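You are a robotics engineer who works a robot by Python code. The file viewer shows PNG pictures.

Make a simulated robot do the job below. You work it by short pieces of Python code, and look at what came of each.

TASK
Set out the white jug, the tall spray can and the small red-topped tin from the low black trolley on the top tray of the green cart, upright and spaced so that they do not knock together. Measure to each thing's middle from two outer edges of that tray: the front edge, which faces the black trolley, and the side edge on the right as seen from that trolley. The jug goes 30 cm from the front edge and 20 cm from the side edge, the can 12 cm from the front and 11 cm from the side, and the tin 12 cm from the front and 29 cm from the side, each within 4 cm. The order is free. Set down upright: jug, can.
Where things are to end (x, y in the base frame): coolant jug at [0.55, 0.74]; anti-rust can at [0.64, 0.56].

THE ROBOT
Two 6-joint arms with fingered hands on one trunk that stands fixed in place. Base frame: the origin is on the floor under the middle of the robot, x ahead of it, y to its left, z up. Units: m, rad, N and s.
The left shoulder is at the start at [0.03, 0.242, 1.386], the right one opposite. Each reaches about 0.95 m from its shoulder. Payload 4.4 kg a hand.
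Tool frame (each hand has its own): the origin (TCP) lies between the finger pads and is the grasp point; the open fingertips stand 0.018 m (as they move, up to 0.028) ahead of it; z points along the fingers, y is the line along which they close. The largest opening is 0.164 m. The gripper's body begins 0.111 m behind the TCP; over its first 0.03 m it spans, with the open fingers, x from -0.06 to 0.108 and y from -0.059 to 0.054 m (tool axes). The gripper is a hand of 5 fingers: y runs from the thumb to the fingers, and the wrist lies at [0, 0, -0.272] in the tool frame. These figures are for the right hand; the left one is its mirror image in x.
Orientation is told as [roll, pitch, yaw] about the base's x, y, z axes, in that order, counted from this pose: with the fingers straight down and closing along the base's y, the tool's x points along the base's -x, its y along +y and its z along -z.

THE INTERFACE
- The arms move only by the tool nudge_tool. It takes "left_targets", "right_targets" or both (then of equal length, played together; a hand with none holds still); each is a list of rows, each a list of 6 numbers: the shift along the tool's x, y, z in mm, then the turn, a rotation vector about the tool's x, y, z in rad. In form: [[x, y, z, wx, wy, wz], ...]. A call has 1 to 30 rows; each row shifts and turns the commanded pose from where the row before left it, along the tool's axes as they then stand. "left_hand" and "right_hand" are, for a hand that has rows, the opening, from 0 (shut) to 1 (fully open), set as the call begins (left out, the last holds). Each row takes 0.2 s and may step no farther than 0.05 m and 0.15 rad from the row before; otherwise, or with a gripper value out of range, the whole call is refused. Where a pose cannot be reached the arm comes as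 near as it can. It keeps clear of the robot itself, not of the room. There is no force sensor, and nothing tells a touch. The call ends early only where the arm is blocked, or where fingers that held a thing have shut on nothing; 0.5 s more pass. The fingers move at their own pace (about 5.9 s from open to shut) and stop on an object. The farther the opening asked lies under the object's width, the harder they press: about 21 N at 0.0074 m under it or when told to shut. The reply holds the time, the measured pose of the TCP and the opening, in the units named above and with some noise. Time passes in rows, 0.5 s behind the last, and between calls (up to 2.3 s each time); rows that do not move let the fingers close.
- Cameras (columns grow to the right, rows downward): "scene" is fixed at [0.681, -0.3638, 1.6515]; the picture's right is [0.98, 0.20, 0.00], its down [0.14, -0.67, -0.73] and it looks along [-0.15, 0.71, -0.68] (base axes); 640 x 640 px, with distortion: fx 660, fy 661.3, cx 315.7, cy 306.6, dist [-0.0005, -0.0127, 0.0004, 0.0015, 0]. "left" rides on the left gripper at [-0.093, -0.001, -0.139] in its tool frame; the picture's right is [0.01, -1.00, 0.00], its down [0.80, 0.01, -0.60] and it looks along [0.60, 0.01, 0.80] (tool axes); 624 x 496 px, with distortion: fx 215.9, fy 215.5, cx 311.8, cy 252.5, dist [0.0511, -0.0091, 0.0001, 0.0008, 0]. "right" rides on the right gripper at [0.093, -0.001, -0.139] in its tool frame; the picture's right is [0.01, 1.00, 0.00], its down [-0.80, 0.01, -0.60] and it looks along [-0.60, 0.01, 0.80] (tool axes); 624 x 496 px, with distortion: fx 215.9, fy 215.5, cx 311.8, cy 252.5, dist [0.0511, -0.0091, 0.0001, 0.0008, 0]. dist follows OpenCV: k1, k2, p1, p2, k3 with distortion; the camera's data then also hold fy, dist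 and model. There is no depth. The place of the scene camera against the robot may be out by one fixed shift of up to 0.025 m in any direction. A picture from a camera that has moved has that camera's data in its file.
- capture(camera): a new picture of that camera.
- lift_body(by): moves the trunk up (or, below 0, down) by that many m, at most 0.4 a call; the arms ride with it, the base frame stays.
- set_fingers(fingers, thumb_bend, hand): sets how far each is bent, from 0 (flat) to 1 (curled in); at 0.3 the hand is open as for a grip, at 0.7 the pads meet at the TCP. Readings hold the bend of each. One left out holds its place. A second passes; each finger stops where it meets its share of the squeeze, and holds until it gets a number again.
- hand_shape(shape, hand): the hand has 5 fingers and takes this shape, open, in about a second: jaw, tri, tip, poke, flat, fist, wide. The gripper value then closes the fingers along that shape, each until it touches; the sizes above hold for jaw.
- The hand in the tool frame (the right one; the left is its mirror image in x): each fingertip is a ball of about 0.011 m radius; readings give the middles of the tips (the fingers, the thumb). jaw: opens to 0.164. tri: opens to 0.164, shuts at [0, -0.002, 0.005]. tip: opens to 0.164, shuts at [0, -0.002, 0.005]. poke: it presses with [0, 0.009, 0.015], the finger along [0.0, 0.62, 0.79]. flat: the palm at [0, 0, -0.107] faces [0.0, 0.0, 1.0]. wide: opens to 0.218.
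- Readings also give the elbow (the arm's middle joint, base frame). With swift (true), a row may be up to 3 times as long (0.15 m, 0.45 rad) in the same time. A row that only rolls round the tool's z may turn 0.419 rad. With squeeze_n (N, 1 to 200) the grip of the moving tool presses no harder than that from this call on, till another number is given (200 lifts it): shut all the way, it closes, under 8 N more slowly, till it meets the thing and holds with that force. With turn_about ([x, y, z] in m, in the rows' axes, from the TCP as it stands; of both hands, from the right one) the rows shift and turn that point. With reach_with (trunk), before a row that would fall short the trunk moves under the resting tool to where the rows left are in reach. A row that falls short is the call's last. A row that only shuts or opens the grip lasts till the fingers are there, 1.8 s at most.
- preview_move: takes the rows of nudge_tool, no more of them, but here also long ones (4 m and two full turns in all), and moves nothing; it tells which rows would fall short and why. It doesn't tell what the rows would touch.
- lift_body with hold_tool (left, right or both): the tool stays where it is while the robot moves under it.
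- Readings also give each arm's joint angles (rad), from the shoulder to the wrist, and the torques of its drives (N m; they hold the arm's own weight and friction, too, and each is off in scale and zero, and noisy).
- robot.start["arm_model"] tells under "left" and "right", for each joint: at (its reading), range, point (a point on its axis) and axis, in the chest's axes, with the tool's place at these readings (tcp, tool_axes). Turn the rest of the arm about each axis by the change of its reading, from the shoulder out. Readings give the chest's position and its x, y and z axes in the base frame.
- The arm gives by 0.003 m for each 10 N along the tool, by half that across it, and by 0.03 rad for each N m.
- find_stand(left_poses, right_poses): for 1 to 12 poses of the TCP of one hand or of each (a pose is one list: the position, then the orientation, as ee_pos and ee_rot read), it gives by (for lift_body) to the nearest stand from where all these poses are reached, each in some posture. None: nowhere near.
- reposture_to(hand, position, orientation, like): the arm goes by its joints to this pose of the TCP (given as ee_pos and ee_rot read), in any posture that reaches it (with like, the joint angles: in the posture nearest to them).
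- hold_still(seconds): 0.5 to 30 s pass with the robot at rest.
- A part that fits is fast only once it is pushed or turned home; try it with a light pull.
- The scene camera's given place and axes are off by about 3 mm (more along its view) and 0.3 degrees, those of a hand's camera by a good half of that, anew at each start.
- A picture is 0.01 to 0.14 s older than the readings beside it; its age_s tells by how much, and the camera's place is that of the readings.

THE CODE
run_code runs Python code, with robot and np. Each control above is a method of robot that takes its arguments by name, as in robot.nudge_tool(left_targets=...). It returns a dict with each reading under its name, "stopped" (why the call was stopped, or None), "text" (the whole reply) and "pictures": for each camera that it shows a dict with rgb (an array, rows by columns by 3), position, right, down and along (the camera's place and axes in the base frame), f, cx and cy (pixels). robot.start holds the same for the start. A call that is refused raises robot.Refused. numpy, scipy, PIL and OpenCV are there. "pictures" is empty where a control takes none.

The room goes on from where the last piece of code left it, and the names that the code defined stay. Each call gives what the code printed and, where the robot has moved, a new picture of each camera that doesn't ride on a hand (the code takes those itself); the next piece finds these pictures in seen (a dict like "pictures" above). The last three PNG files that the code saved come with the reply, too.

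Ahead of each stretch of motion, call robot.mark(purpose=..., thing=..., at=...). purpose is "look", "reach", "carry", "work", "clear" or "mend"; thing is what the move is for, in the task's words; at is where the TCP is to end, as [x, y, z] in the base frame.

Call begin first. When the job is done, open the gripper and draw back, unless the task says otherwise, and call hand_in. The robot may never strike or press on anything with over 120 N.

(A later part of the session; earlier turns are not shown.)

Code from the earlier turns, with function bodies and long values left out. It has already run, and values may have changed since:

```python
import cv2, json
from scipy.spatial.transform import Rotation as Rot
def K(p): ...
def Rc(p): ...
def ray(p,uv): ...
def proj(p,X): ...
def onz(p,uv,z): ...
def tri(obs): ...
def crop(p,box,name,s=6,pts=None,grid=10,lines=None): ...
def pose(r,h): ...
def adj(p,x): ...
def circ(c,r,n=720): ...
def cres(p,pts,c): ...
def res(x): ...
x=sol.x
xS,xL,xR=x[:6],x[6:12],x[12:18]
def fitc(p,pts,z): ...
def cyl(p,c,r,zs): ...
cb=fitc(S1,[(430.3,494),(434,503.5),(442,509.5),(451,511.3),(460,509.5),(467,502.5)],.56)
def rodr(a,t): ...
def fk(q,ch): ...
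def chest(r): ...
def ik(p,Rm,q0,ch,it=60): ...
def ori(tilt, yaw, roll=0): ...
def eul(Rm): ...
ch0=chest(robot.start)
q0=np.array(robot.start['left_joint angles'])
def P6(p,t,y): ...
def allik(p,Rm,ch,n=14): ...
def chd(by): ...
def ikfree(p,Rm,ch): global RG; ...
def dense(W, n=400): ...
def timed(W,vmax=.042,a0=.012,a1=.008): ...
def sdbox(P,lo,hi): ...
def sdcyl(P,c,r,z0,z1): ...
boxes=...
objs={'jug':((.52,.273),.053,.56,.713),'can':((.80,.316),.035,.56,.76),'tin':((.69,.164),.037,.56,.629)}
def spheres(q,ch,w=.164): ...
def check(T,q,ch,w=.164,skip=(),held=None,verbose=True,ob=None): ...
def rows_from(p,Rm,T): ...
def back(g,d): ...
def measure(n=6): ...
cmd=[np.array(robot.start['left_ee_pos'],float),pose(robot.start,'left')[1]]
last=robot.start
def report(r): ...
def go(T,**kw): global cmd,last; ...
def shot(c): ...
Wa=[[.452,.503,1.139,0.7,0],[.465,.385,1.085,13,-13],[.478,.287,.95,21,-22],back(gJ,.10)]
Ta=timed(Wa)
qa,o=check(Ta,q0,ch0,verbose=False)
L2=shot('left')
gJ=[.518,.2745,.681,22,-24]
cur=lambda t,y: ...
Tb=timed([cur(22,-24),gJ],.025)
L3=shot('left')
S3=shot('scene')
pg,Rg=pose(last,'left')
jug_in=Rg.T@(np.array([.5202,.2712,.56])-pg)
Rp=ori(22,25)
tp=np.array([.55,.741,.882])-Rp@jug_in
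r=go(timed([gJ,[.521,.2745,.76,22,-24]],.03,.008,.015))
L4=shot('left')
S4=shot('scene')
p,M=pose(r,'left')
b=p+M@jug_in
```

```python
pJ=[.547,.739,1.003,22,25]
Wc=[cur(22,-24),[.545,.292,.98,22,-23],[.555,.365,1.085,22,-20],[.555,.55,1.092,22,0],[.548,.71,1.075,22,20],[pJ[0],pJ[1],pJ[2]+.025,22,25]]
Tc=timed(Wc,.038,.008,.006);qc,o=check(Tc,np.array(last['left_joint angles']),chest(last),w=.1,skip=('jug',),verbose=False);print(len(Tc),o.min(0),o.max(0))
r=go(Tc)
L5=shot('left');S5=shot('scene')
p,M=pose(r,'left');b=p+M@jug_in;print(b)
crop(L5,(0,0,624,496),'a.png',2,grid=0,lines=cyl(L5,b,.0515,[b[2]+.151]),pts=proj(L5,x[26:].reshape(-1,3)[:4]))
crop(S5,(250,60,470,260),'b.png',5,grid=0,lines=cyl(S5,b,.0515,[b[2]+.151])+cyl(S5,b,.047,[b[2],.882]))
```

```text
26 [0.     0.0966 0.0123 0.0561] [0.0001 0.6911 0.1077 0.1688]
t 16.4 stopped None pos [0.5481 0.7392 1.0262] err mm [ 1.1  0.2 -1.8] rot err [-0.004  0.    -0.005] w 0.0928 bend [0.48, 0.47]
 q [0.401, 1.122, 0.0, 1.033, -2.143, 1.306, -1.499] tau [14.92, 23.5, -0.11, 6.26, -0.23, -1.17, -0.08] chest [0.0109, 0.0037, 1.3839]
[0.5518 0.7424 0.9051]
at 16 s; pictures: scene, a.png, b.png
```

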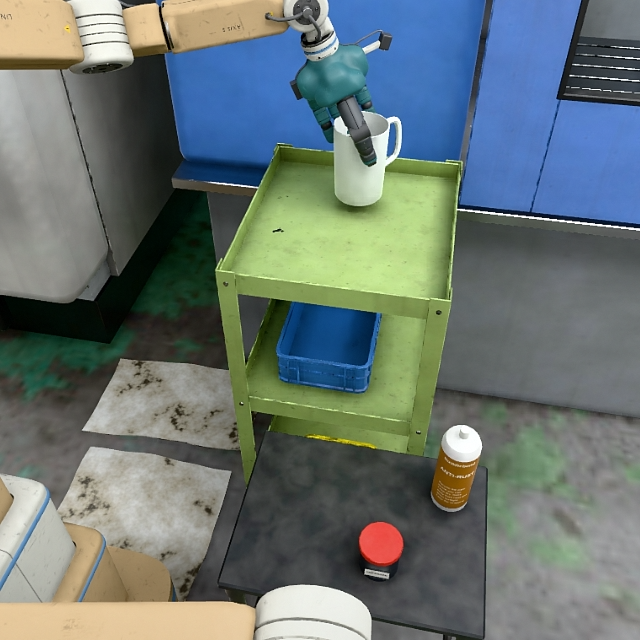

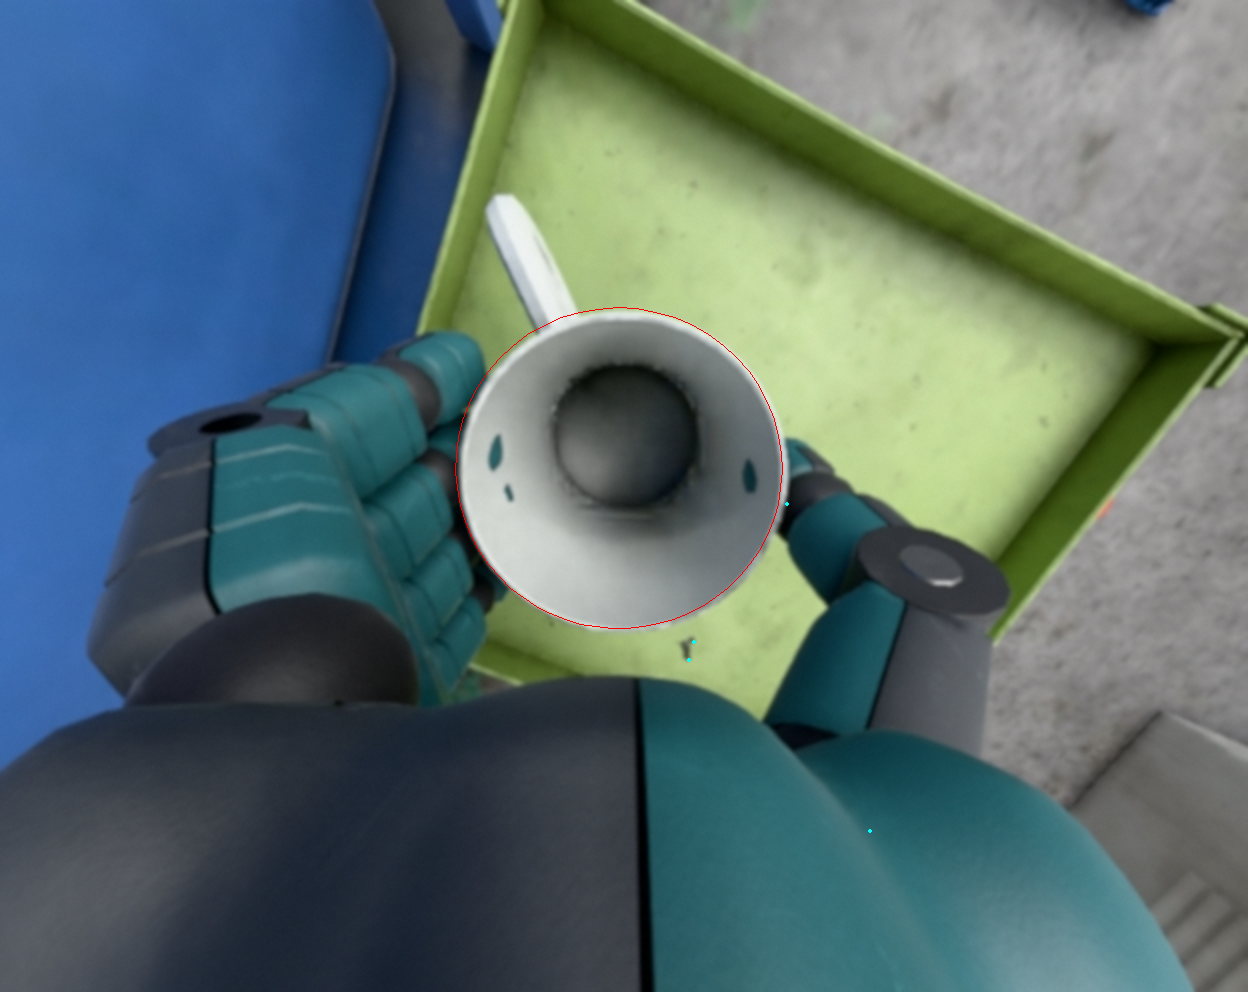

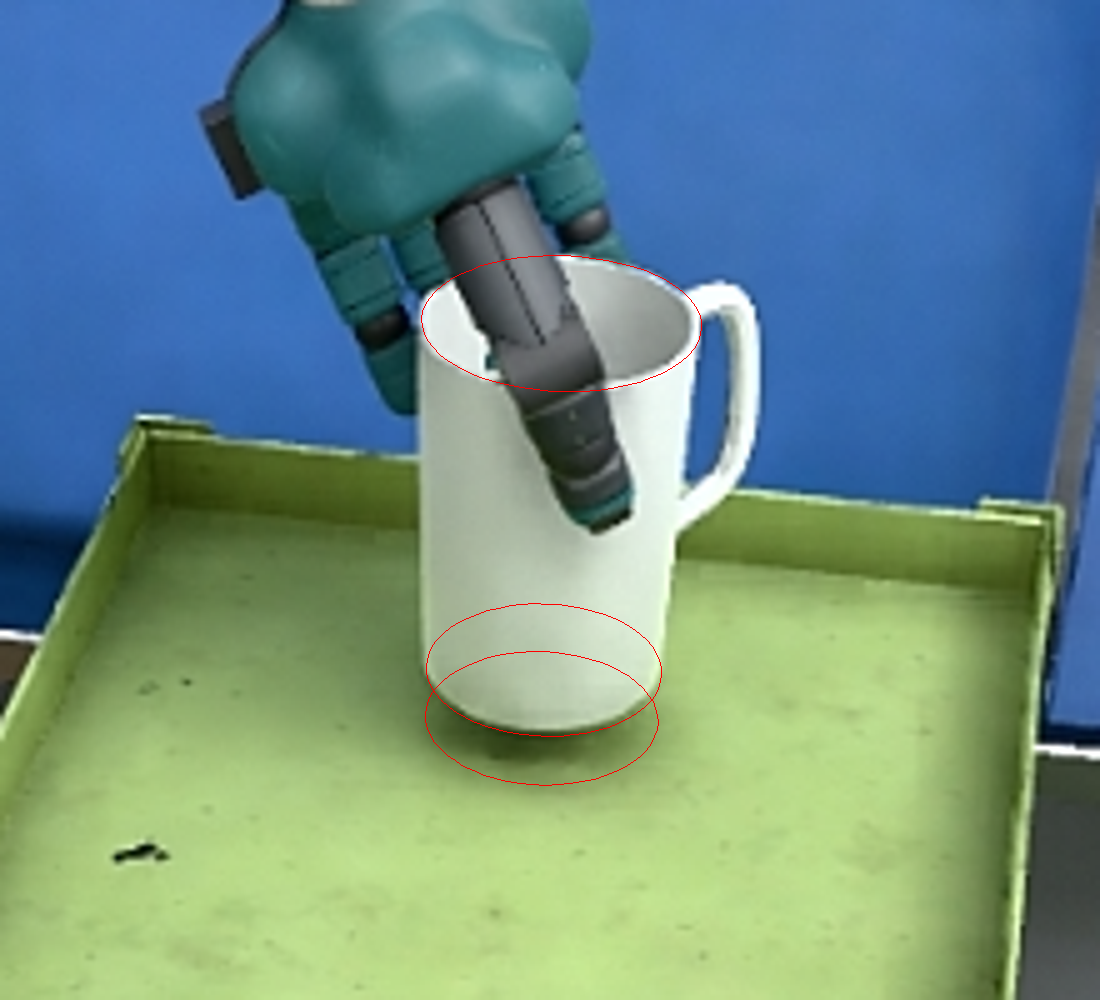

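```python
pJ=[.546,.739,1.002,22,25]
r=go(timed([cur(22,25),pJ],.008,.005,.002))
L6=shot('left');S6=shot('scene')
p,M=pose(r,'left');b=p+M@jug_in;print(b)
crop(L6,(0,0,624,496),'a.png',2,grid=0)
crop(S6,(250,60,470,260),'b.png',5,grid=0,lines=cyl(S6,b,.0515,[b[2]+.151]))
```

```text
t 17.8 stopped None pos [0.5465 0.7373 1.0029] err mm [ 0.5 -1.7  0.9] rot err [-0.004  0.    -0.005] w 0.0928 bend [0.48, 0.47]
 q [0.389, 1.089, 0.0, 1.009, -2.164, 1.265, -1.515] tau [14.97, 21.83, -0.12, 6.24, -0.28, -1.12, -0.03] chest [0.0109, 0.0037, 1.3839]
[0.5502 0.7405 0.8818]
at 18 s; pictures: scene, a.png, b.png
```

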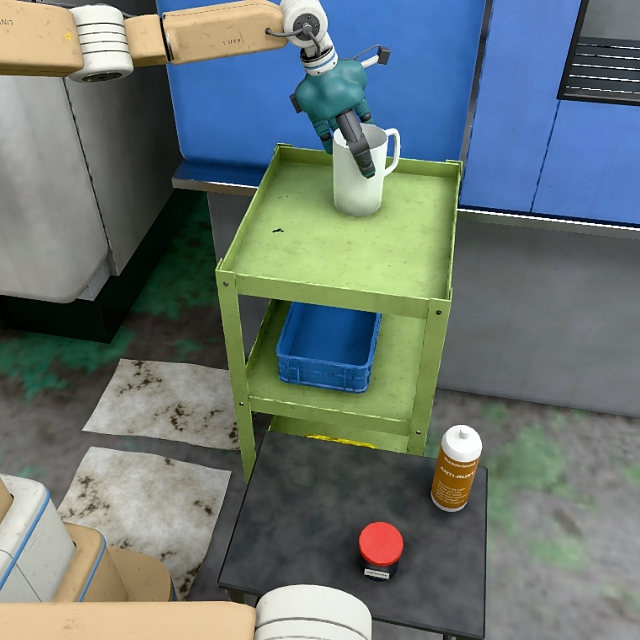

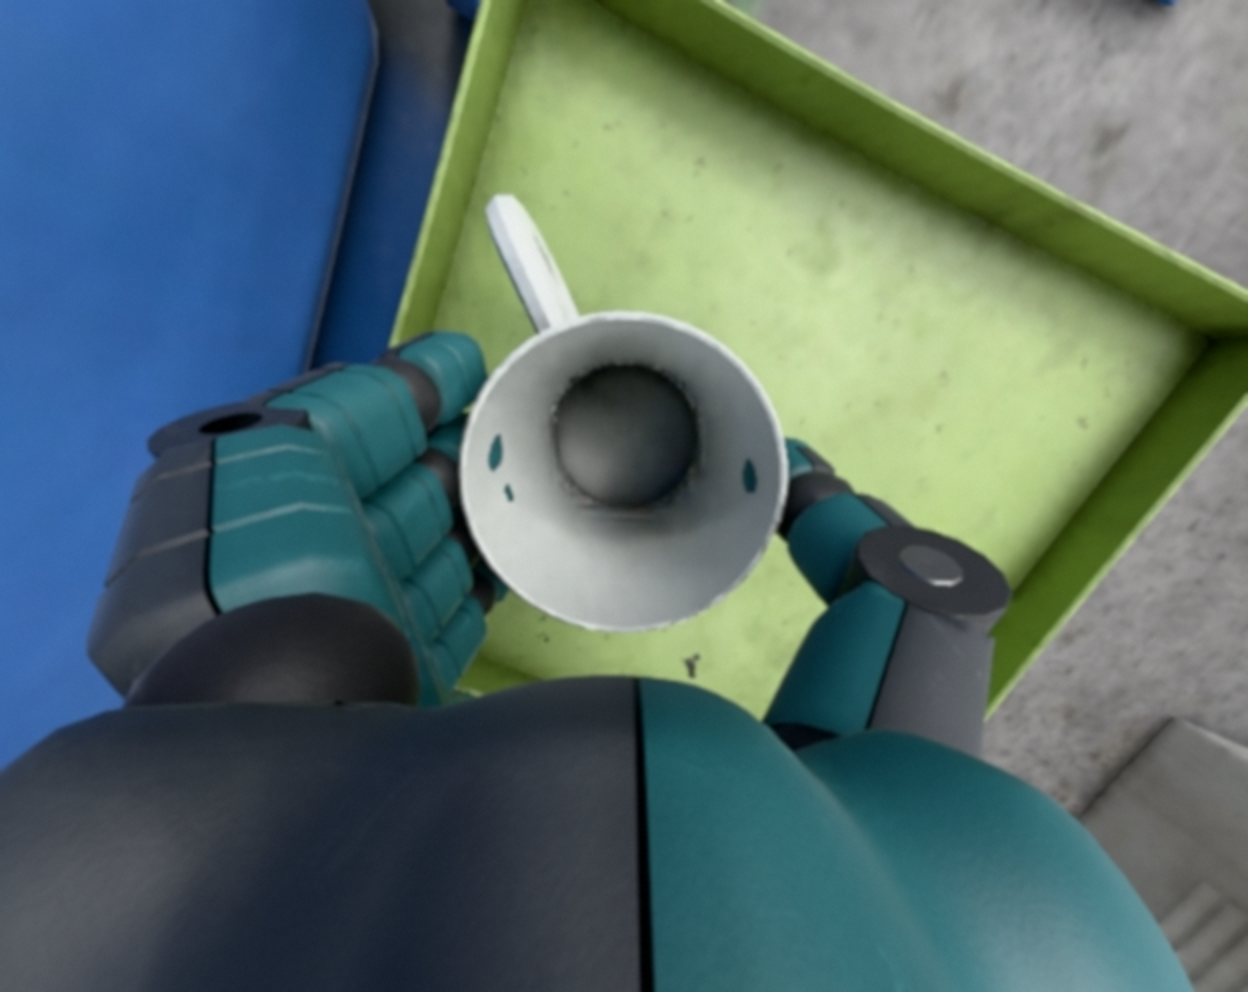

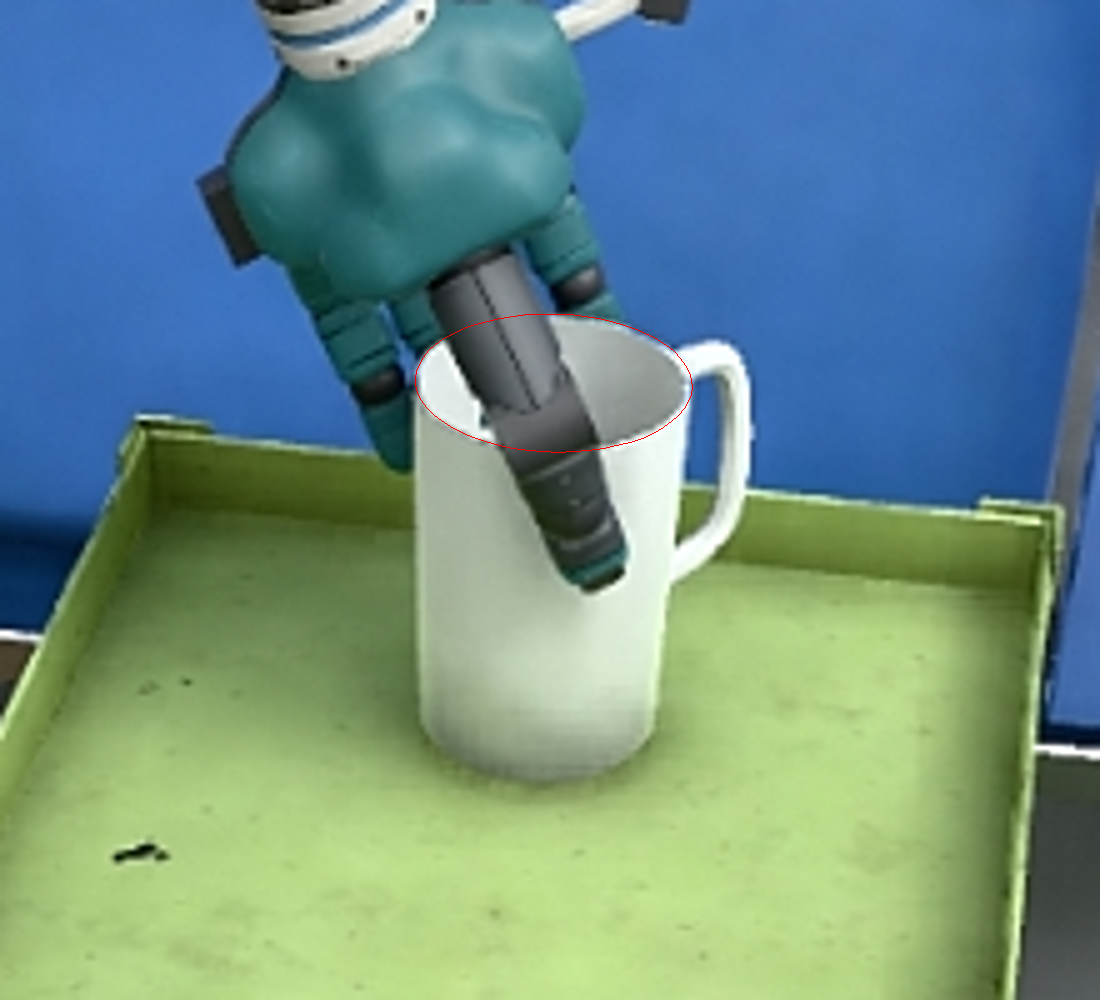

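```python
pJ=[.546,.739,.999,22,25]
r=go([[.546,.739,1.0005,22,25],pJ])
L7=shot('left');S7=shot('scene')
def shift(a,b,box):
    g=lambda p:cv2.cvtColor(p['rgb'][box[1]:box[3],box[0]:box[2]],cv2.COLOR_RGB2GRAY).astype(np.float32)
    w=np.eye(2,3,dtype=np.float32)
    return cv2.findTransformECC(g(a),g(b),w,cv2.MOTION_TRANSLATION)[1][:,2]
print('jug in scene',shift(S6,S7,(380,125,405,178)),'hand in scene',shift(S6,S7,(290,55,370,110)),'jug in hand',shift(L6,L7,(270,148,370,180)),shift(L6,L7,(265,172,360,262)))
```

```text
t 18.4 stopped None pos [0.5475 0.7387 1.001 ] err mm [ 1.5 -0.3  2. ] rot err [-0.001 -0.002 -0.003] w 0.0928 bend [0.48, 0.47]
 q [0.391, 1.086, 0.0, 1.004, -2.168, 1.26, -1.518] tau [13.39, 20.74, -0.32, 5.36, -0.25, -0.77, 0.0] chest [0.0105, 0.0032, 1.384]
jug in scene [0.2316 0.3497] hand in scene [0.1946 0.9248] jug in hand [ 0.0492 -0.0566] [-0.0056  0.1179]
at 18 s; pictures: scene
```

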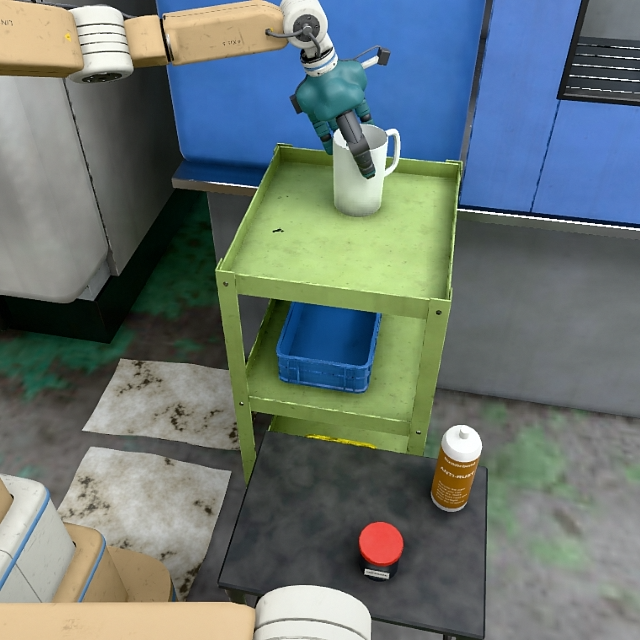

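```python
X,e=tri([(S3,(329.5,400.5)),(L3,(114.5,211.5))]);print('knuckle',Rg.T@(X-pg),e)
o_,d_=ray(L3,(74,220));ol=Rg.T@(o_-pg);dl=Rg.T@d_;print('outer',ol+dl*((Rg.T@(X-pg))[0]-ol[0])/dl[0])
X,e=tri([(S3,(256.5,455.5)),(L3,(465.5,282))]);print('thumb knuckle',Rg.T@(X-pg),e)
crop(L4,(110,0,400,110),'a.png',5,lines=cyl(L4,cb,cb[2],[.56])+cyl(L4,(.69,.1645),.0367,[.6284]))
qn=np.array(last['left_joint angles']);chn=chest(last)
objs['jug']=((.55,.74),.053,.88,1.033)
by=-.32;chb=(chn[0]+[0,0,by],chn[1])
gC=[.797,.3175,.665,64,-8]
preC=[.68,.30,.735,64,-8]
W1=[pJ,back(pJ,.05),[.50,.69,1.10,24,22],[.55,.50,1.11,40,5],[.64,.35,1.08,58,-6],[preC[0],preC[1],preC[2]-by,64,-8]]
T1=timed(W1);q1,_=check(T1,qn,chn,w=.13)
print()
W2=[preC,[.735,.322,.695,64,-8],gC]
T2=timed(W2,.025);q2,_=check(T2,q1,chb,w=.12)
print()
pC=[.637,.56,.665+.32,64,10]
W3=[gC,[.795,.3165,.74,64,-8],[.75,.315,.93,64,-10],[.70,.37,1.06,64,-10],[.66,.47,1.07,64,0],[.64,.545,1.05,64,8],[pC[0],pC[1],pC[2]+.02,64,10]]
T3=timed(W3,.038);q3,_=check(T3,q2,chb,w=.07,skip=('can',),held=(.035,.105,.2))
```

```text
knuckle [-0.0546  0.0771 -0.0611] [0.0012, 0.0012]
outer [-0.0546  0.0857 -0.0667]
thumb knuckle [-0.0156 -0.0732 -0.0634] [0.0015, 0.0015]
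[0.544 0.739 1.006] [22. 25.] [ 0.42  1.07  0.96 -2.19  1.26 -1.54] e0.000 mg0.68 dq0.05 jug 0.011
[0.537 0.736 1.024] [22. 25.] [ 0.39  1.11  1.02 -2.15  1.29 -1.51] e0.000 mg0.71 dq0.07 jug 0.011
[0.526 0.729 1.052] [22. 25.] [ 0.34  1.18  1.14 -2.09  1.33 -1.44] e0.000 mg0.68 dq0.11 jug 0.016
[0.509 0.711 1.084] [23. 24.] [ 0.23  1.29  1.31 -1.97  1.32 -1.34] e0.000 mg0.69 dq0.17 jug 0.038
[0.5   0.678 1.102] [25. 21.] [ 0.1   1.4   1.49 -1.89  1.24 -1.24] e0.000 mg0.77 dq0.18 jug 0.050
[0.507 0.637 1.106] [28. 17.] [ 0.04  1.43  1.63 -1.89  1.17 -1.16] e0.000 mg0.84 dq0.14 jug 0.050
[0.517 0.598 1.108] [31. 14.] [ 0.02  1.42  1.75 -1.95  1.12 -1.1 ] e0.000 mg0.77 dq0.12 jug 0.057
[0.529 0.558 1.109] [34. 10.] [ 0.02  1.38  1.84 -2.03  1.1  -1.07] e0.000 mg0.67 dq0.09 jug 0.073
[0.543 0.519 1.11 ] [38.  7.] [ 0.04  1.3   1.92 -2.13  1.11 -1.05] e0.000 mg0.60 dq0.10 jug 0.096
[0.558 0.481 1.109] [42.  3.] [ 0.07  1.18  1.97 -2.24  1.12 -1.07] e0.000 mg0.54 dq0.11 jug 0.125
[0.577 0.445 1.105] [46.  1.] [ 0.1   1.04  2.   -2.36  1.14 -1.12] e0.000 mg0.50 dq0.15 rimF 0.151
[0.598 0.41  1.098] [50. -2.] [ 0.13  0.88  2.   -2.47  1.12 -1.21] e0.000 mg0.39 dq0.16 rimF 0.131
[0.621 0.377 1.088] [55. -4.] [ 0.15  0.72  1.97 -2.57  1.08 -1.31] e0.000 mg0.29 dq0.16 rimF 0.115
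[0.641 0.349 1.08 ] [58. -6.] [ 0.17  0.59  1.93 -2.64  1.02 -1.39] e0.000 mg0.22 dq0.13 rimF 0.106
[0.657 0.327 1.071] [61. -7.] [ 0.19  0.5   1.88 -2.69  0.96 -1.46] e0.000 mg0.17 dq0.10 rimF 0.101
[0.669 0.313 1.063] [62. -8.] [ 0.2   0.44  1.84 -2.72  0.91 -1.51] e0.000 mg0.14 dq0.06 rimF 0.098
[0.677 0.304 1.057] [64. -8.] [ 0.21  0.4   1.81 -2.74  0.88 -1.54] e0.000 mg0.12 dq0.04 rimF 0.098
[0.68  0.3   1.055] [64. -8.] [ 0.21  0.38  1.8  -2.74  0.86 -1.55] e0.000 mg0.12 dq0.02 rimF 0.098

[0.684 0.303 0.732] [64. -8.] [ 0.22  0.39  1.78 -2.74  0.85 -1.56] e0.000 mg0.13 dq0.02 cart 0.034
[0.694 0.309 0.723] [64. -8.] [ 0.24  0.39  1.72 -2.71  0.81 -1.58] e0.000 mg0.15 dq0.06 cart 0.027
[0.711 0.317 0.71 ] [64. -8.] [ 0.27  0.4   1.62 -2.68  0.76 -1.62] e0.000 mg0.18 dq0.09 cart 0.021
[0.729 0.322 0.698] [64. -8.] [ 0.31  0.39  1.53 -2.66  0.71 -1.67] e0.000 mg0.21 dq0.10 cart 0.019
[0.749 0.322 0.687] [64. -8.] [ 0.36  0.38  1.42 -2.63  0.66 -1.71] e0.000 mg0.23 dq0.10 cart 0.019
[0.769 0.321 0.677] [64. -8.] [ 0.41  0.36  1.31 -2.61  0.61 -1.76] e0.000 mg0.25 dq0.11 cart 0.020
[0.784 0.32  0.67 ] [64. -8.] [ 0.46  0.35  1.22 -2.59  0.58 -1.8 ] e0.000 mg0.27 dq0.09 cart 0.021
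[0.793 0.318 0.666] [64. -8.] [ 0.49  0.35  1.17 -2.57  0.55 -1.82] e0.000 mg0.29 dq0.06 cart 0.023
[0.797 0.318 0.665] [64. -8.] [ 0.5   0.34  1.15 -2.57  0.54 -1.83] e0.000 mg0.29 dq0.02 cart 0.023

[0.797 0.317 0.673] [64. -8.] [ 0.5   0.35  1.17 -2.58  0.56 -1.81] e0.000 mg0.28 dq0.02 cart 0.028 load:cart 0.096
[0.797 0.317 0.691] [64. -8.] [ 0.5   0.36  1.22 -2.61  0.61 -1.77] e0.000 mg0.26 dq0.05 cart 0.025 load:cart 0.096
[0.796 0.317 0.72 ] [64. -8.] [ 0.51  0.38  1.29 -2.63  0.68 -1.71] e0.000 mg0.23 dq0.07 cart 0.020 load:cart 0.097
[0.794 0.316 0.756] [64. -8.] [ 0.52  0.41  1.38 -2.65  0.77 -1.66] e0.000 mg0.21 dq0.09 cart 0.013 load:cart 0.096
[0.789 0.316 0.792] [64. -8.] [ 0.53  0.44  1.46 -2.64  0.86 -1.61] e0.000 mg0.22 dq0.09 cart 0.005 load:cart 0.095
[0.781 0.316 0.828] [64. -9.] [ 0.55  0.48  1.53 -2.63  0.94 -1.57] e0.000 mg0.24 dq0.08 cart -0.004 load:cart 0.093
[0.771 0.315 0.863] [64. -9.] [ 0.57  0.53  1.61 -2.6   1.02 -1.53] e0.000 mg0.26 dq0.08 cart -0.014 load:cart 0.092
[0.76  0.315 0.898] [ 64. -10.] [ 0.59  0.58  1.67 -2.57  1.09 -1.48] e0.000 mg0.30 dq0.07 rimF -0.024 load:cart 0.090
[0.749 0.315 0.932] [ 64. -10.] [ 0.62  0.63  1.73 -2.53  1.17 -1.44] e0.000 mg0.33 dq0.07 rimF -0.033 load:cart 0.090
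[0.739 0.32  0.967] [ 64. -10.] [ 0.65  0.69  1.76 -2.49  1.22 -1.39] e0.000 mg0.37 dq0.06 rimF -0.041 load:cart 0.085
[0.729 0.329 1.   ] [ 64. -10.] [ 0.69  0.76  1.79 -2.42  1.27 -1.36] e0.000 mg0.44 dq0.08 rimF -0.023 load:rimF 0.076
[0.718 0.344 1.032] [ 64. -10.] [ 0.72  0.85  1.8  -2.34  1.29 -1.32] e0.000 mg0.52 dq0.09 rimL 0.003 load:rimF 0.062
[0.704 0.365 1.057] [ 64. -10.] [ 0.72  0.97  1.8  -2.24  1.28 -1.3 ] e0.000 mg0.63 dq0.11 rimL 0.033 load:rimF 0.052
[0.687 0.396 1.065] [64. -8.] [ 0.67  1.09  1.82 -2.15  1.22 -1.26] e0.000 mg0.69 dq0.13 rimL 0.066 load:rimF 0.041
[0.674 0.429 1.068] [64. -5.] [ 0.62  1.2   1.83 -2.13  1.17 -1.19] e0.000 mg0.68 dq0.11 rimL 0.094 load:rimF 0.043
[0.662 0.464 1.07 ] [64. -1.] [ 0.55  1.31  1.84 -2.11  1.11 -1.12] e0.000 mg0.68 dq0.10 rimF 0.111 load:rimF 0.045
[0.652 0.498 1.067] [64.  3.] [ 0.47  1.41  1.83 -2.08  1.03 -1.06] e0.000 mg0.69 dq0.10 jug 0.118 load:rimF 0.045
[0.643 0.531 1.058] [64.  6.] [ 0.38  1.5   1.82 -2.08  0.95 -1.  ] e0.000 mg0.70 dq0.09 jug 0.088 load:rimF 0.058
[0.639 0.551 1.042] [64.  9.] [ 0.31  1.53  1.81 -2.11  0.89 -0.94] e0.000 mg0.70 dq0.08 jug 0.070 load:cart 0.055
[0.637 0.557 1.023] [64. 10.] [ 0.26  1.52  1.82 -2.15  0.86 -0.91] e0.000 mg0.69 dq0.05 jug 0.064 load:cart 0.036
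[0.637 0.559 1.01 ] [64. 10.] [ 0.24  1.51  1.82 -2.18  0.84 -0.89] e0.000 mg0.68 dq0.03 jug 0.062 load:cart 0.023
[0.637 0.56  1.005] [64. 10.] [ 0.23  1.5   1.83 -2.2   0.84 -0.88] e0.000 mg0.66 dq0.01 jug 0.061 load:cart 0.018
at 18 s; pictures: a.png
```

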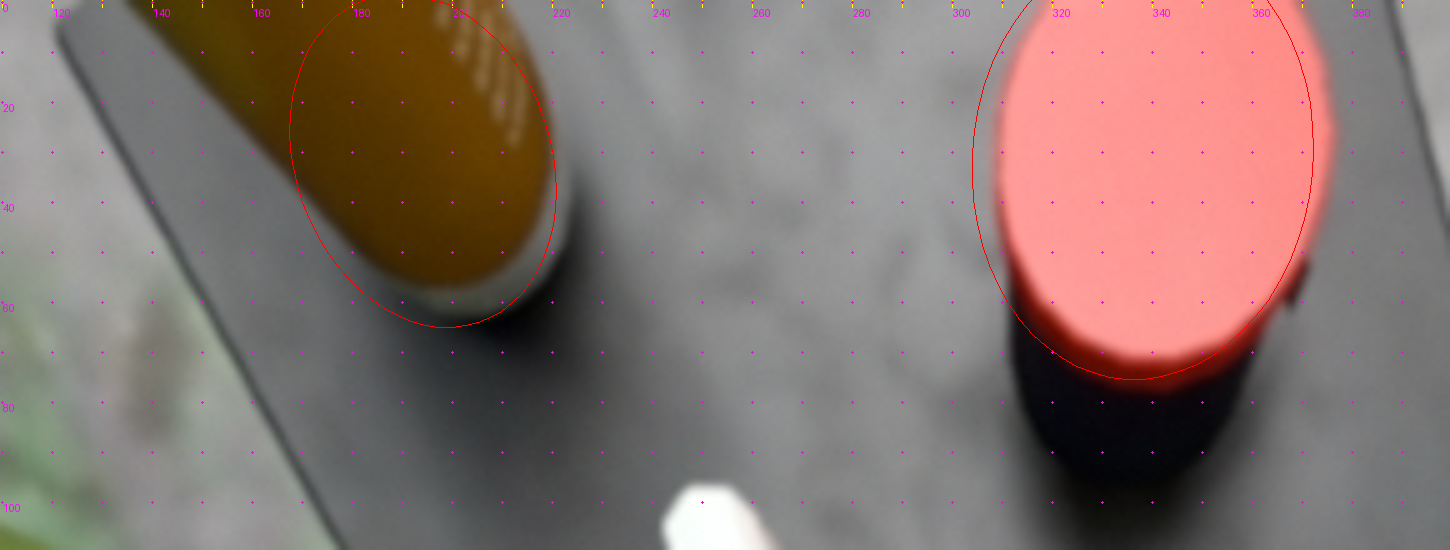

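```python
chB=lambda by:(chn[0]+[0,0,by],chn[1])
gC=[.797,.315,.665,64,-6];preC=[.68,.30,.735,64,-8];pC=[.637,.56,.985,64,10]
W2=[preC,[.735,.313,.695,64,-7],gC]
q2,o=check(timed(W2,.025),q1,chB(-.32),w=.12,verbose=False);print('appr',o.min(0),o.max(0))
for by in [-.2,-.15,-.1,0]:
    z0=.665+by+.32
    W3=[[.797,.315,z0,64,-6]]+([[.77,.29,(z0+1.04)/2,64,-7]] if z0<.93 else [])+[[.73,.32,1.04,64,-5],[.68,.42,1.072,64,0],[.64,.545,1.05,64,8],[pC[0],pC[1],pC[2]+.02,64,10],pC]
    q3,o=check(timed(W3,.038),q2,chB(by),w=.07,skip=('can',),held=(.035,.105,.2),verbose=(by==-.2));print('can',by,o.min(0),o.max(0))
ob2=dict(objs);ob2['can']=((.64,.56),.035,.88,1.08)
for by in [-.2,-.17]:
  for t,y in [(25,-30),(28,-30)]:
    gT=[.688,.164,.608,t,y];pT=[.458,.559,.928,t,25]
    W4=[gT,[.68,.166,.68,t,y],[.60,.24,.88,t,-27],[.53,.36,.995,t,-15],[.48,.48,1.01,t,10],[.46,.55,.98,t,23],pT]
    qq,_=ikfree(gT[:3],ori(t,y),chB(by))
    q4,o=check(timed(W4,.038),qq,chB(by),w=.07,skip=('tin',),held=(.037,.048,.07),ob=ob2,verbose=(by==-.2 and t==25));print('tin',by,t,y,o.min(0),o.max(0))
```

```text
appr [0.     0.1212 0.0262 0.0187] [0.0001 0.193  0.1184 0.0354]
[0.796 0.312 0.792] [64. -6.] [ 0.49  0.32  1.19 -2.68  0.57 -1.72] e0.000 mg0.18 dq0.03 rimF 0.038 load:cart 0.101
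[0.793 0.306 0.809] [64. -6.] [ 0.49  0.32  1.25 -2.71  0.62 -1.69] e0.000 mg0.15 dq0.06 rimF 0.039 load:cart 0.105
[0.787 0.299 0.837] [64. -7.] [ 0.48  0.33  1.35 -2.74  0.7  -1.64] e0.000 mg0.12 dq0.10 rimF 0.039 load:cart 0.111
[0.78  0.292 0.872] [64. -7.] [ 0.48  0.35  1.46 -2.76  0.81 -1.59] e0.000 mg0.10 dq0.11 rimF 0.038 load:cart 0.116
[0.771 0.29  0.908] [64. -7.] [ 0.49  0.37  1.55 -2.77  0.9  -1.54] e0.000 mg0.10 dq0.10 rimF 0.033 load:cart 0.117
[0.763 0.292 0.943] [64. -7.] [ 0.51  0.41  1.64 -2.76  0.99 -1.49] e0.000 mg0.10 dq0.09 rimF 0.029 load:cart 0.114
[0.754 0.297 0.978] [64. -6.] [ 0.53  0.46  1.7  -2.74  1.08 -1.45] e0.000 mg0.12 dq0.08 rimF 0.027 load:cart 0.108
[0.744 0.306 1.012] [64. -6.] [ 0.55  0.52  1.77 -2.71  1.15 -1.39] e0.000 mg0.16 dq0.08 rimF 0.028 load:rimF 0.099
[0.729 0.321 1.041] [64. -5.] [ 0.56  0.6   1.83 -2.66  1.21 -1.33] e0.000 mg0.20 dq0.08 rimF 0.035 load:rimF 0.085
[0.712 0.349 1.057] [64. -4.] [ 0.53  0.71  1.88 -2.6   1.22 -1.26] e0.000 mg0.27 dq0.11 rimF 0.054 load:rimF 0.065
[0.696 0.381 1.067] [64. -2.] [ 0.49  0.84  1.9  -2.52  1.19 -1.2 ] e0.000 mg0.34 dq0.12 rimL 0.080 load:rimF 0.049
[0.682 0.414 1.072] [64. -0.] [ 0.44  0.96  1.91 -2.46  1.13 -1.14] e0.000 mg0.40 dq0.12 rimF 0.097 load:rimF 0.047
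[0.67  0.448 1.071] [64.  2.] [ 0.37  1.08  1.91 -2.41  1.05 -1.08] e0.000 mg0.46 dq0.12 rimF 0.105 load:rimF 0.046
[0.658 0.483 1.067] [64.  4.] [ 0.3   1.19  1.9  -2.37  0.96 -1.02] e0.000 mg0.50 dq0.11 rimF 0.119 load:rimF 0.042
[0.647 0.517 1.061] [64.  6.] [ 0.22  1.28  1.87 -2.34  0.87 -0.97] e0.000 mg0.52 dq0.09 jug 0.101 load:rimF 0.050
[0.639 0.547 1.048] [64.  8.] [ 0.16  1.33  1.84 -2.36  0.8  -0.92] e0.000 mg0.51 dq0.07 jug 0.073 load:cart 0.061
[0.637 0.558 1.023] [64. 10.] [ 0.13  1.28  1.83 -2.42  0.78 -0.91] e0.000 mg0.44 dq0.06 jug 0.063 load:cart 0.036
[0.637 0.56  1.003] [64. 10.] [ 0.11  1.23  1.82 -2.46  0.77 -0.92] e0.000 mg0.40 dq0.05 jug 0.061 load:cart 0.016
[0.637 0.56  0.99 ] [64. 10.] [ 0.1   1.2   1.81 -2.48  0.76 -0.93] e0.000 mg0.38 dq0.03 cart 0.052 load:cart 0.003
[0.637 0.56  0.985] [64. 10.] [ 0.1   1.19  1.8  -2.49  0.75 -0.94] e0.000 mg0.37 dq0.01 cart 0.047 load:cart -0.002
can -0.2 [0.     0.095  0.0131 0.0266] [0.     0.5215 0.1248 0.1191]
can -0.15 [0.     0.0922 0.0122 0.0395] [0.     0.4288 0.1161 0.1207]
can -0.1 [0.     0.0891 0.0121 0.0439] [0.0001 0.3492 0.1301 0.1164]
can 0 [0.     0.0869 0.0121 0.047 ] [0.0001 0.2532 0.16   0.1195]
[0.688 0.164 0.616] [ 25. -30.] [ 0.65  0.1   0.87 -2.81  1.09 -2.04] e0.000 mg0.06 dq0.04 trolley 0.016 load:cart 0.239
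[0.686 0.164 0.635] [ 25. -30.] [ 0.63  0.11  0.95 -2.81  1.16 -2.02] e0.000 mg0.05 dq0.09 trolley 0.035 load:cart 0.239
[0.682 0.165 0.665] [ 25. -30.] [ 0.61  0.11  1.08 -2.82  1.26 -1.99] e0.000 mg0.04 dq0.12 trolley 0.064 load:cart 0.238
[0.676 0.168 0.701] [ 25. -30.] [ 0.59  0.13  1.21 -2.82  1.37 -1.96] e0.000 mg0.04 dq0.13 trolley 0.100 load:cart 0.235
[0.666 0.175 0.735] [ 25. -30.] [ 0.58  0.15  1.34 -2.8   1.48 -1.93] e0.000 mg0.06 dq0.13 rimF 0.117 load:cart 0.228
[0.654 0.185 0.768] [ 25. -29.] [ 0.57  0.18  1.46 -2.78  1.58 -1.89] e0.000 mg0.09 dq0.12 rimF 0.106 load:cart 0.218
[0.64  0.198 0.8  ] [ 25. -29.] [ 0.56  0.22  1.56 -2.74  1.68 -1.85] e0.000 mg0.13 dq0.11 rimF 0.092 load:cart 0.205
[0.625 0.212 0.83 ] [ 25. -28.] [ 0.56  0.28  1.66 -2.68  1.76 -1.8 ] e0.000 mg0.18 dq0.10 rimF 0.076 load:cart 0.191
[0.61  0.228 0.86 ] [ 25. -28.] [ 0.56  0.34  1.75 -2.61  1.83 -1.74] e0.000 mg0.18 dq0.09 rimF 0.060 load:cart 0.175
[0.596 0.246 0.889] [ 25. -27.] [ 0.56  0.43  1.82 -2.52  1.88 -1.67] e0.000 mg0.12 dq0.09 rimF 0.045 load:cart 0.158
[0.582 0.265 0.916] [ 25. -25.] [ 0.57  0.52  1.88 -2.41  1.92 -1.59] e0.000 mg0.09 dq0.10 rimF 0.038 load:cart 0.138
[0.568 0.287 0.943] [ 25. -23.] [ 0.57  0.63  1.93 -2.3   1.93 -1.5 ] e0.000 mg0.07 dq0.11 rimF 0.046 load:rimF 0.116
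[0.555 0.312 0.966] [ 25. -21.] [ 0.57  0.76  1.96 -2.18  1.92 -1.4 ] e0.000 mg0.09 dq0.12 rimF 0.058 load:rimF 0.092
[0.54  0.339 0.986] [ 25. -18.] [ 0.55  0.9   1.99 -2.07  1.88 -1.31] e0.000 mg0.13 dq0.14 rimF 0.047 load:rimF 0.067
[0.525 0.37  0.997] [ 25. -13.] [ 0.5   1.06  2.01 -1.96  1.79 -1.23] e0.000 mg0.21 dq0.16 rimF 0.039 load:rimF 0.044
[0.511 0.401 1.003] [25. -8.] [ 0.43  1.2   2.03 -1.89  1.7  -1.13] e0.000 mg0.31 dq0.15 rimF 0.043 load:rimF 0.035
[0.5   0.427 1.007] [25. -2.] [ 0.37  1.33  2.04 -1.83  1.61 -1.04] e0.000 mg0.40 dq0.13 rimF 0.052 load:rimF 0.039
[0.49  0.452 1.009] [25.  4.] [ 0.29  1.46  2.04 -1.79  1.5  -0.95] e0.000 mg0.47 dq0.13 rimF 0.065 load:rimF 0.041
[0.48  0.479 1.01 ] [25. 10.] [ 0.18  1.62  2.03 -1.72  1.36 -0.87] e0.000 mg0.48 dq0.16 rimF 0.070 load:rimF 0.042
[0.471 0.51  1.005] [25. 16.] [-0.06  1.93  2.   -1.57  1.04 -0.8 ] e0.001 mg0.51 dq0.32 rimF 0.065 load:rimF 0.045
[0.462 0.54  0.99 ] [25. 21.] [-0.19  2.03  1.96 -1.55  0.91 -0.72] e0.010 mg0.54 dq0.13 rimF 0.059 load:rimF 0.060
[0.459 0.554 0.967] [25. 24.] [-0.24  2.    1.95 -1.61  0.9  -0.67] e0.006 mg0.56 dq0.06 cart 0.044 load:cart 0.037
[0.458 0.558 0.947] [25. 25.] [-0.27  1.95  1.96 -1.67  0.89 -0.64] e0.000 mg0.56 dq0.06 cart 0.025 load:cart 0.017
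[0.458 0.559 0.934] [25. 25.] [-0.42  2.11  1.95 -1.61  0.69 -0.6 ] e0.000 mg0.45 dq0.20 cart 0.012 load:cart 0.004
[0.458 0.559 0.928] [25. 25.] [-0.47  2.15  1.94 -1.61  0.63 -0.58] e0.000 mg0.41 dq0.05 cart 0.006 load:cart -0.002
tin -0.2 25 -30 [0.     0.0422 0.039  0.0058] [0.0099 0.5611 0.3211 0.1171]
tin -0.2 28 -30 [0.     0.0675 0.0175 0.0039] [0.0237 0.5188 0.2596 0.1131]
tin -0.17 25 -30 [0.     0.0406 0.0276 0.0058] [0.0004 0.5535 0.2489 0.1201]
tin -0.17 28 -30 [0.     0.066  0.0368 0.004 ] [0.0123 0.5146 0.2667 0.116 ]
at 18 s; pictures: none, as the robot has not moved
```

```python
robot.mark(purpose='clear',thing='white jug',at=[.50,.69,1.10])
r=go([pJ],left_hand=.8)
preC=[.68,.295,.735,64,-8]
W1=[pJ,back(pJ,.05),[.503,.695,1.105,24,22],[.55,.50,1.115,40,5],[.64,.348,1.082,58,-6],[preC[0],preC[1],preC[2]+.32,64,-8]]
T1=timed(W1,.04,.008,.008);q1,o=check(T1,qn,chn,w=.13,verbose=False);print(len(T1),o.min(0),o.max(0))
pv=robot.preview_move(left_targets=rows_from(cmd[0],cmd[1],T1))['text'];print(pv)
if r['left_grip_width']>.125 and 'every row' in pv:
    robot.mark(purpose='reach',thing='tall spray can',at=gC[:3])
    r=go(T1)
    L8=shot('left');S8=shot('scene')
    crop(L8,(0,0,624,496),'a.png',2,grid=0,lines=cyl(L8,cb,cb[2],[.56,.72]))
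    crop(S8,(250,60,470,260),'b.png',5,grid=0,lines=cyl(S8,(.55,.74),.0515,[1.032])+cyl(S8,(.55,.74),.047,[.881]))
```

```text
t 20.4 stopped None pos [0.5445 0.7374 1.0011] err mm [-1.5 -1.6  2.1] rot err [-0.001 -0.002 -0.001] w 0.1321 bend [0.38, 0.38]
 q [0.384, 1.089, 0.0, 1.011, -2.164, 1.262, -1.513] tau [14.15, 22.49, -0.26, 6.02, -0.13, -0.93, -0.14] chest [0.0107, 0.0035, 1.384]
20 [0.     0.1046 0.0148 0.0103] [0.0001 0.8247 0.1623 0.1472]
every row is in reach
left fingertips at the last pose, as now bent (base frame): [[0.714, 0.366, 1.092], [0.702, 0.368, 1.066], [0.69, 0.37, 1.041], [0.677, 0.371, 1.014], [0.67, 0.214, 1.055]]
t 25.6 stopped None pos [0.6763 0.2937 1.0572] err mm [-3.7 -1.3  2.2] rot err [-0.001  0.002 -0.002] w 0.1321 bend [0.38, 0.38]
 q [0.197, 0.372, 0.0, 1.847, -2.763, 0.89, -1.538] tau [14.59, 6.46, -0.01, 10.82, -0.15, -2.4, -0.27] chest [0.0106, 0.0014, 1.3829]
at 26 s; pictures: scene, a.png, b.png
```

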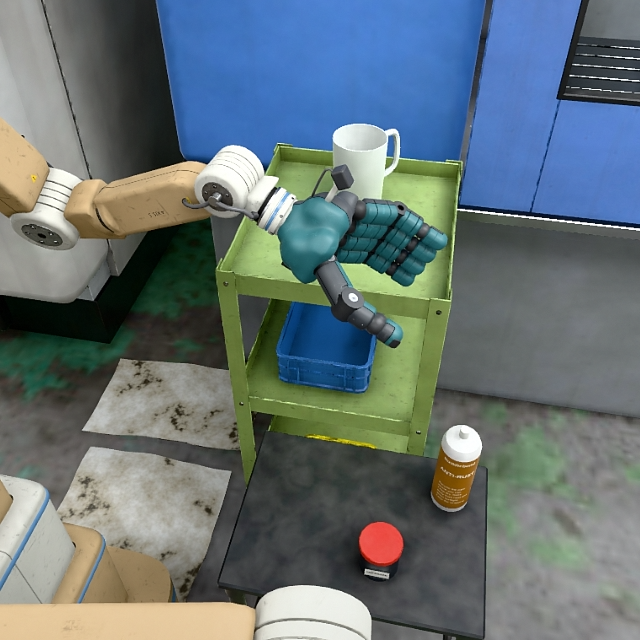

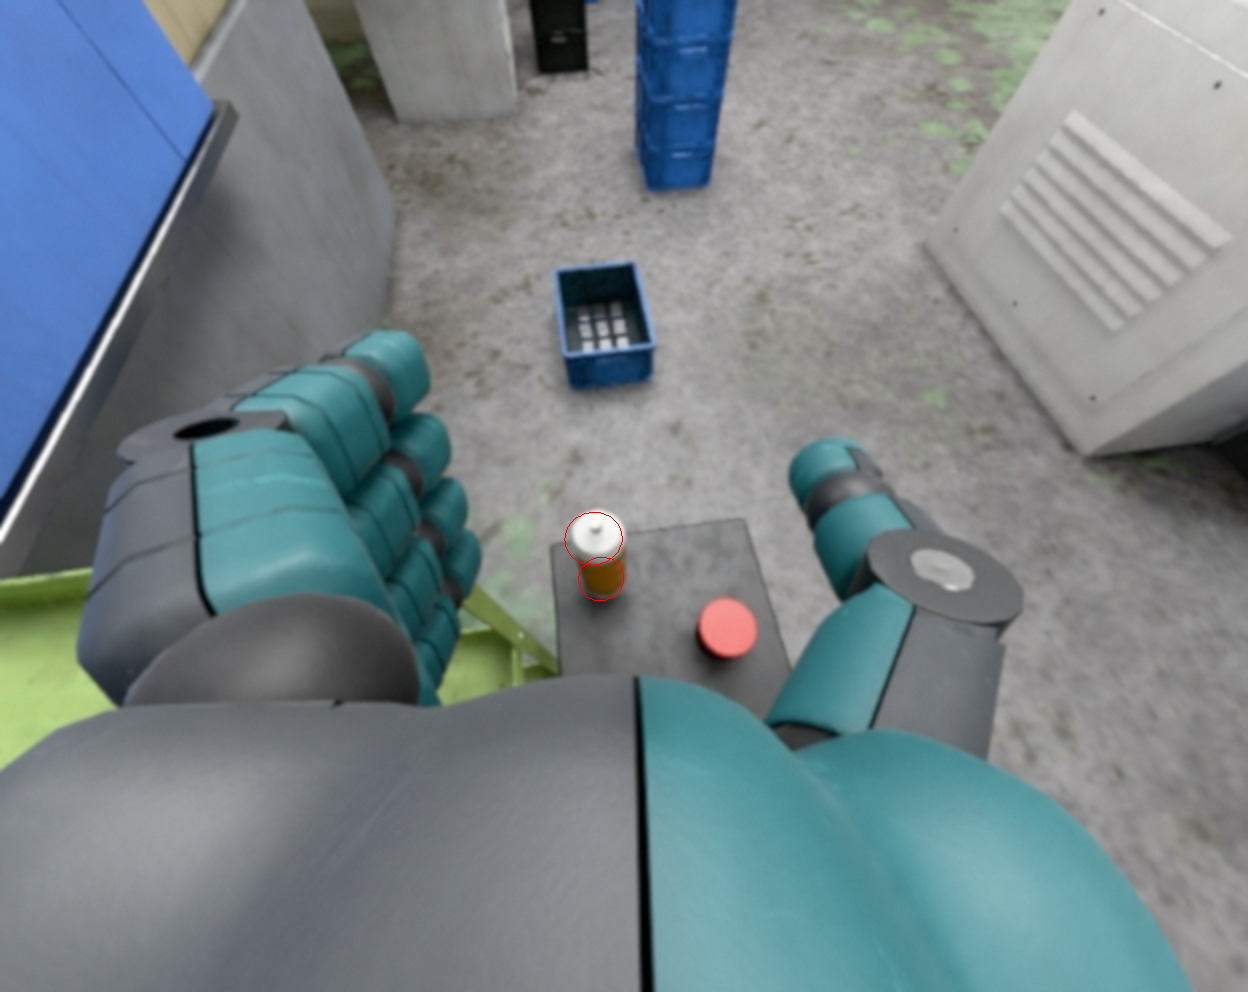

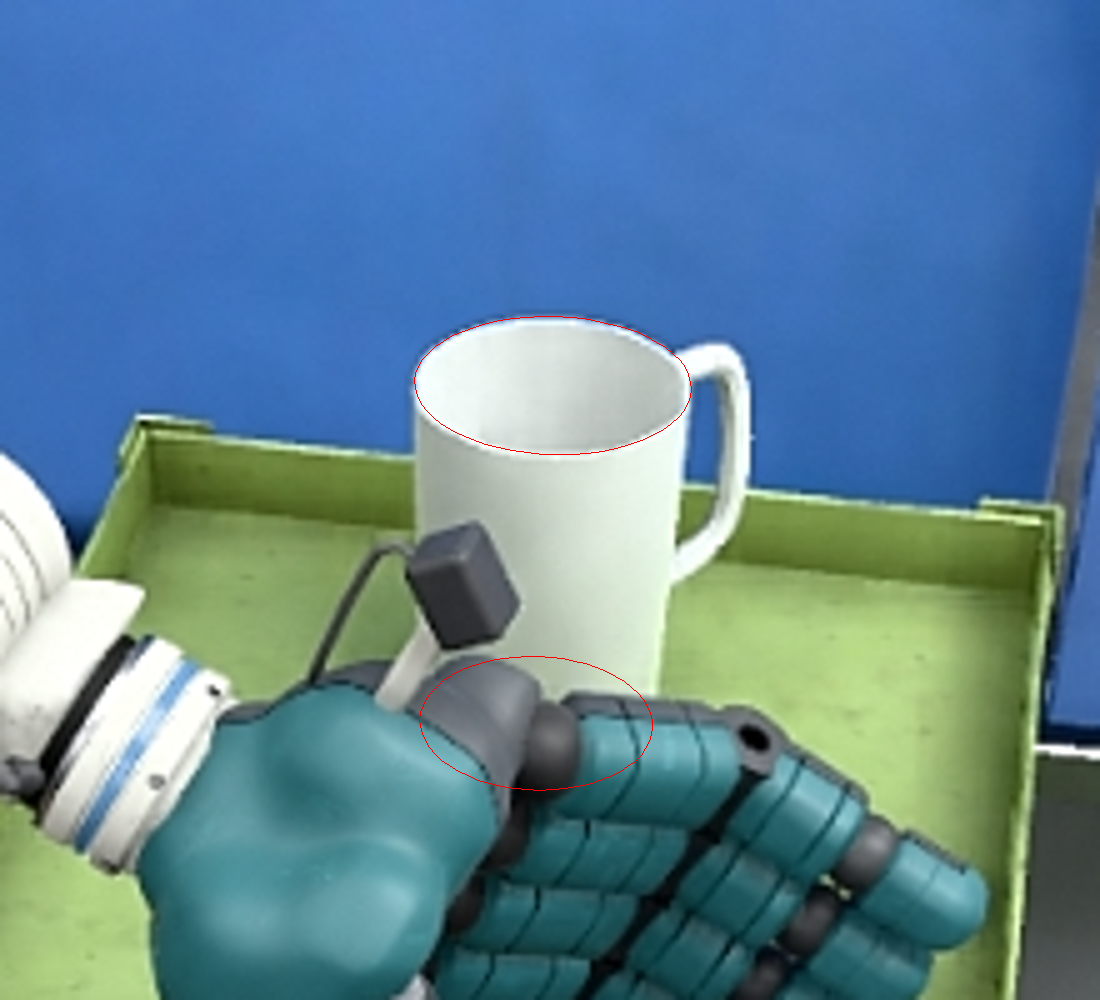

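```python
qq=np.array(last['left_joint angles']);c_=chest(last)
for b_ in [0,-.1,-.2,-.32]:
    C,Rr=spheres(qq,(c_[0]+[0,0,b_],c_[1]),.132)
    print(b_,{k:round((sdbox(C,*b)-Rr).min(),3) for k,b in boxes.items()},{k:round((sdcyl(C,*o)-Rr).min(),3) for k,o in objs.items()})
def lift(by,**kw):
    global last
    r=robot.lift_body(by=by,**kw);cmd[0]=cmd[0]+[0,0,0 if kw else by];last=r;report(r);print(r['chest axes'],r['right_ee_pos'],r['trunk travel left (down, up)']);return r
r=lift(-.32)
L9=shot('left');S9=shot('scene')
crop(L9,(0,0,624,496),'a.png',2,grid=0,lines=cyl(L9,cb,cb[2],[.56,.72]))
crop(L9,(230,130,350,320),'b.png',6,lines=cyl(L9,cb,cb[2],[.56,.72]))
```

```text
0 {'cart': np.float64(0.142), 'rimF': np.float64(0.109), 'rimL': np.float64(0.16), 'rimR': np.float64(0.127), 'rimB': np.float64(0.49), 'trolley': np.float64(0.447)} {'jug': np.float64(0.3), 'can': np.float64(0.267), 'tin': np.float64(0.413)}
-0.1 {'cart': np.float64(0.067), 'rimF': np.float64(0.053), 'rimL': np.float64(0.089), 'rimR': np.float64(0.082), 'rimB': np.float64(0.468), 'trolley': np.float64(0.347)} {'jug': np.float64(0.299), 'can': np.float64(0.177), 'tin': np.float64(0.317)}
-0.2 {'cart': np.float64(0.046), 'rimF': np.float64(0.046), 'rimL': np.float64(0.046), 'rimR': np.float64(0.069), 'rimB': np.float64(0.464), 'trolley': np.float64(0.247)} {'jug': np.float64(0.301), 'can': np.float64(0.106), 'tin': np.float64(0.217)}
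-0.32 {'cart': np.float64(0.045), 'rimF': np.float64(0.045), 'rimL': np.float64(0.045), 'rimR': np.float64(0.072), 'rimB': np.float64(0.465), 'trolley': np.float64(0.127)} {'jug': np.float64(0.321), 'can': np.float64(0.057), 'tin': np.float64(0.097)}
t 29.9 stopped None pos [0.6774 0.2933 0.7387] err mm [-2.6 -1.7  3.7] rot err [-0.001  0.002 -0.001] w 0.1321 bend [0.38, 0.38]
 q [0.229, 0.431, 0.0, 1.939, -2.772, 0.894, -1.463] tau [12.87, 5.85, -0.37, 10.35, -0.27, -2.31, -0.27] chest [0.0352, 0.0006, 1.0633]
[[0.9936, -0.0001, -0.1134], [0.0, 1.0, -0.0008], [0.1134, 0.0008, 0.9936]] [0.661, -0.2415, 0.6424] [-0.316, 0.426]
at 30 s; pictures: scene, a.png, b.png
```

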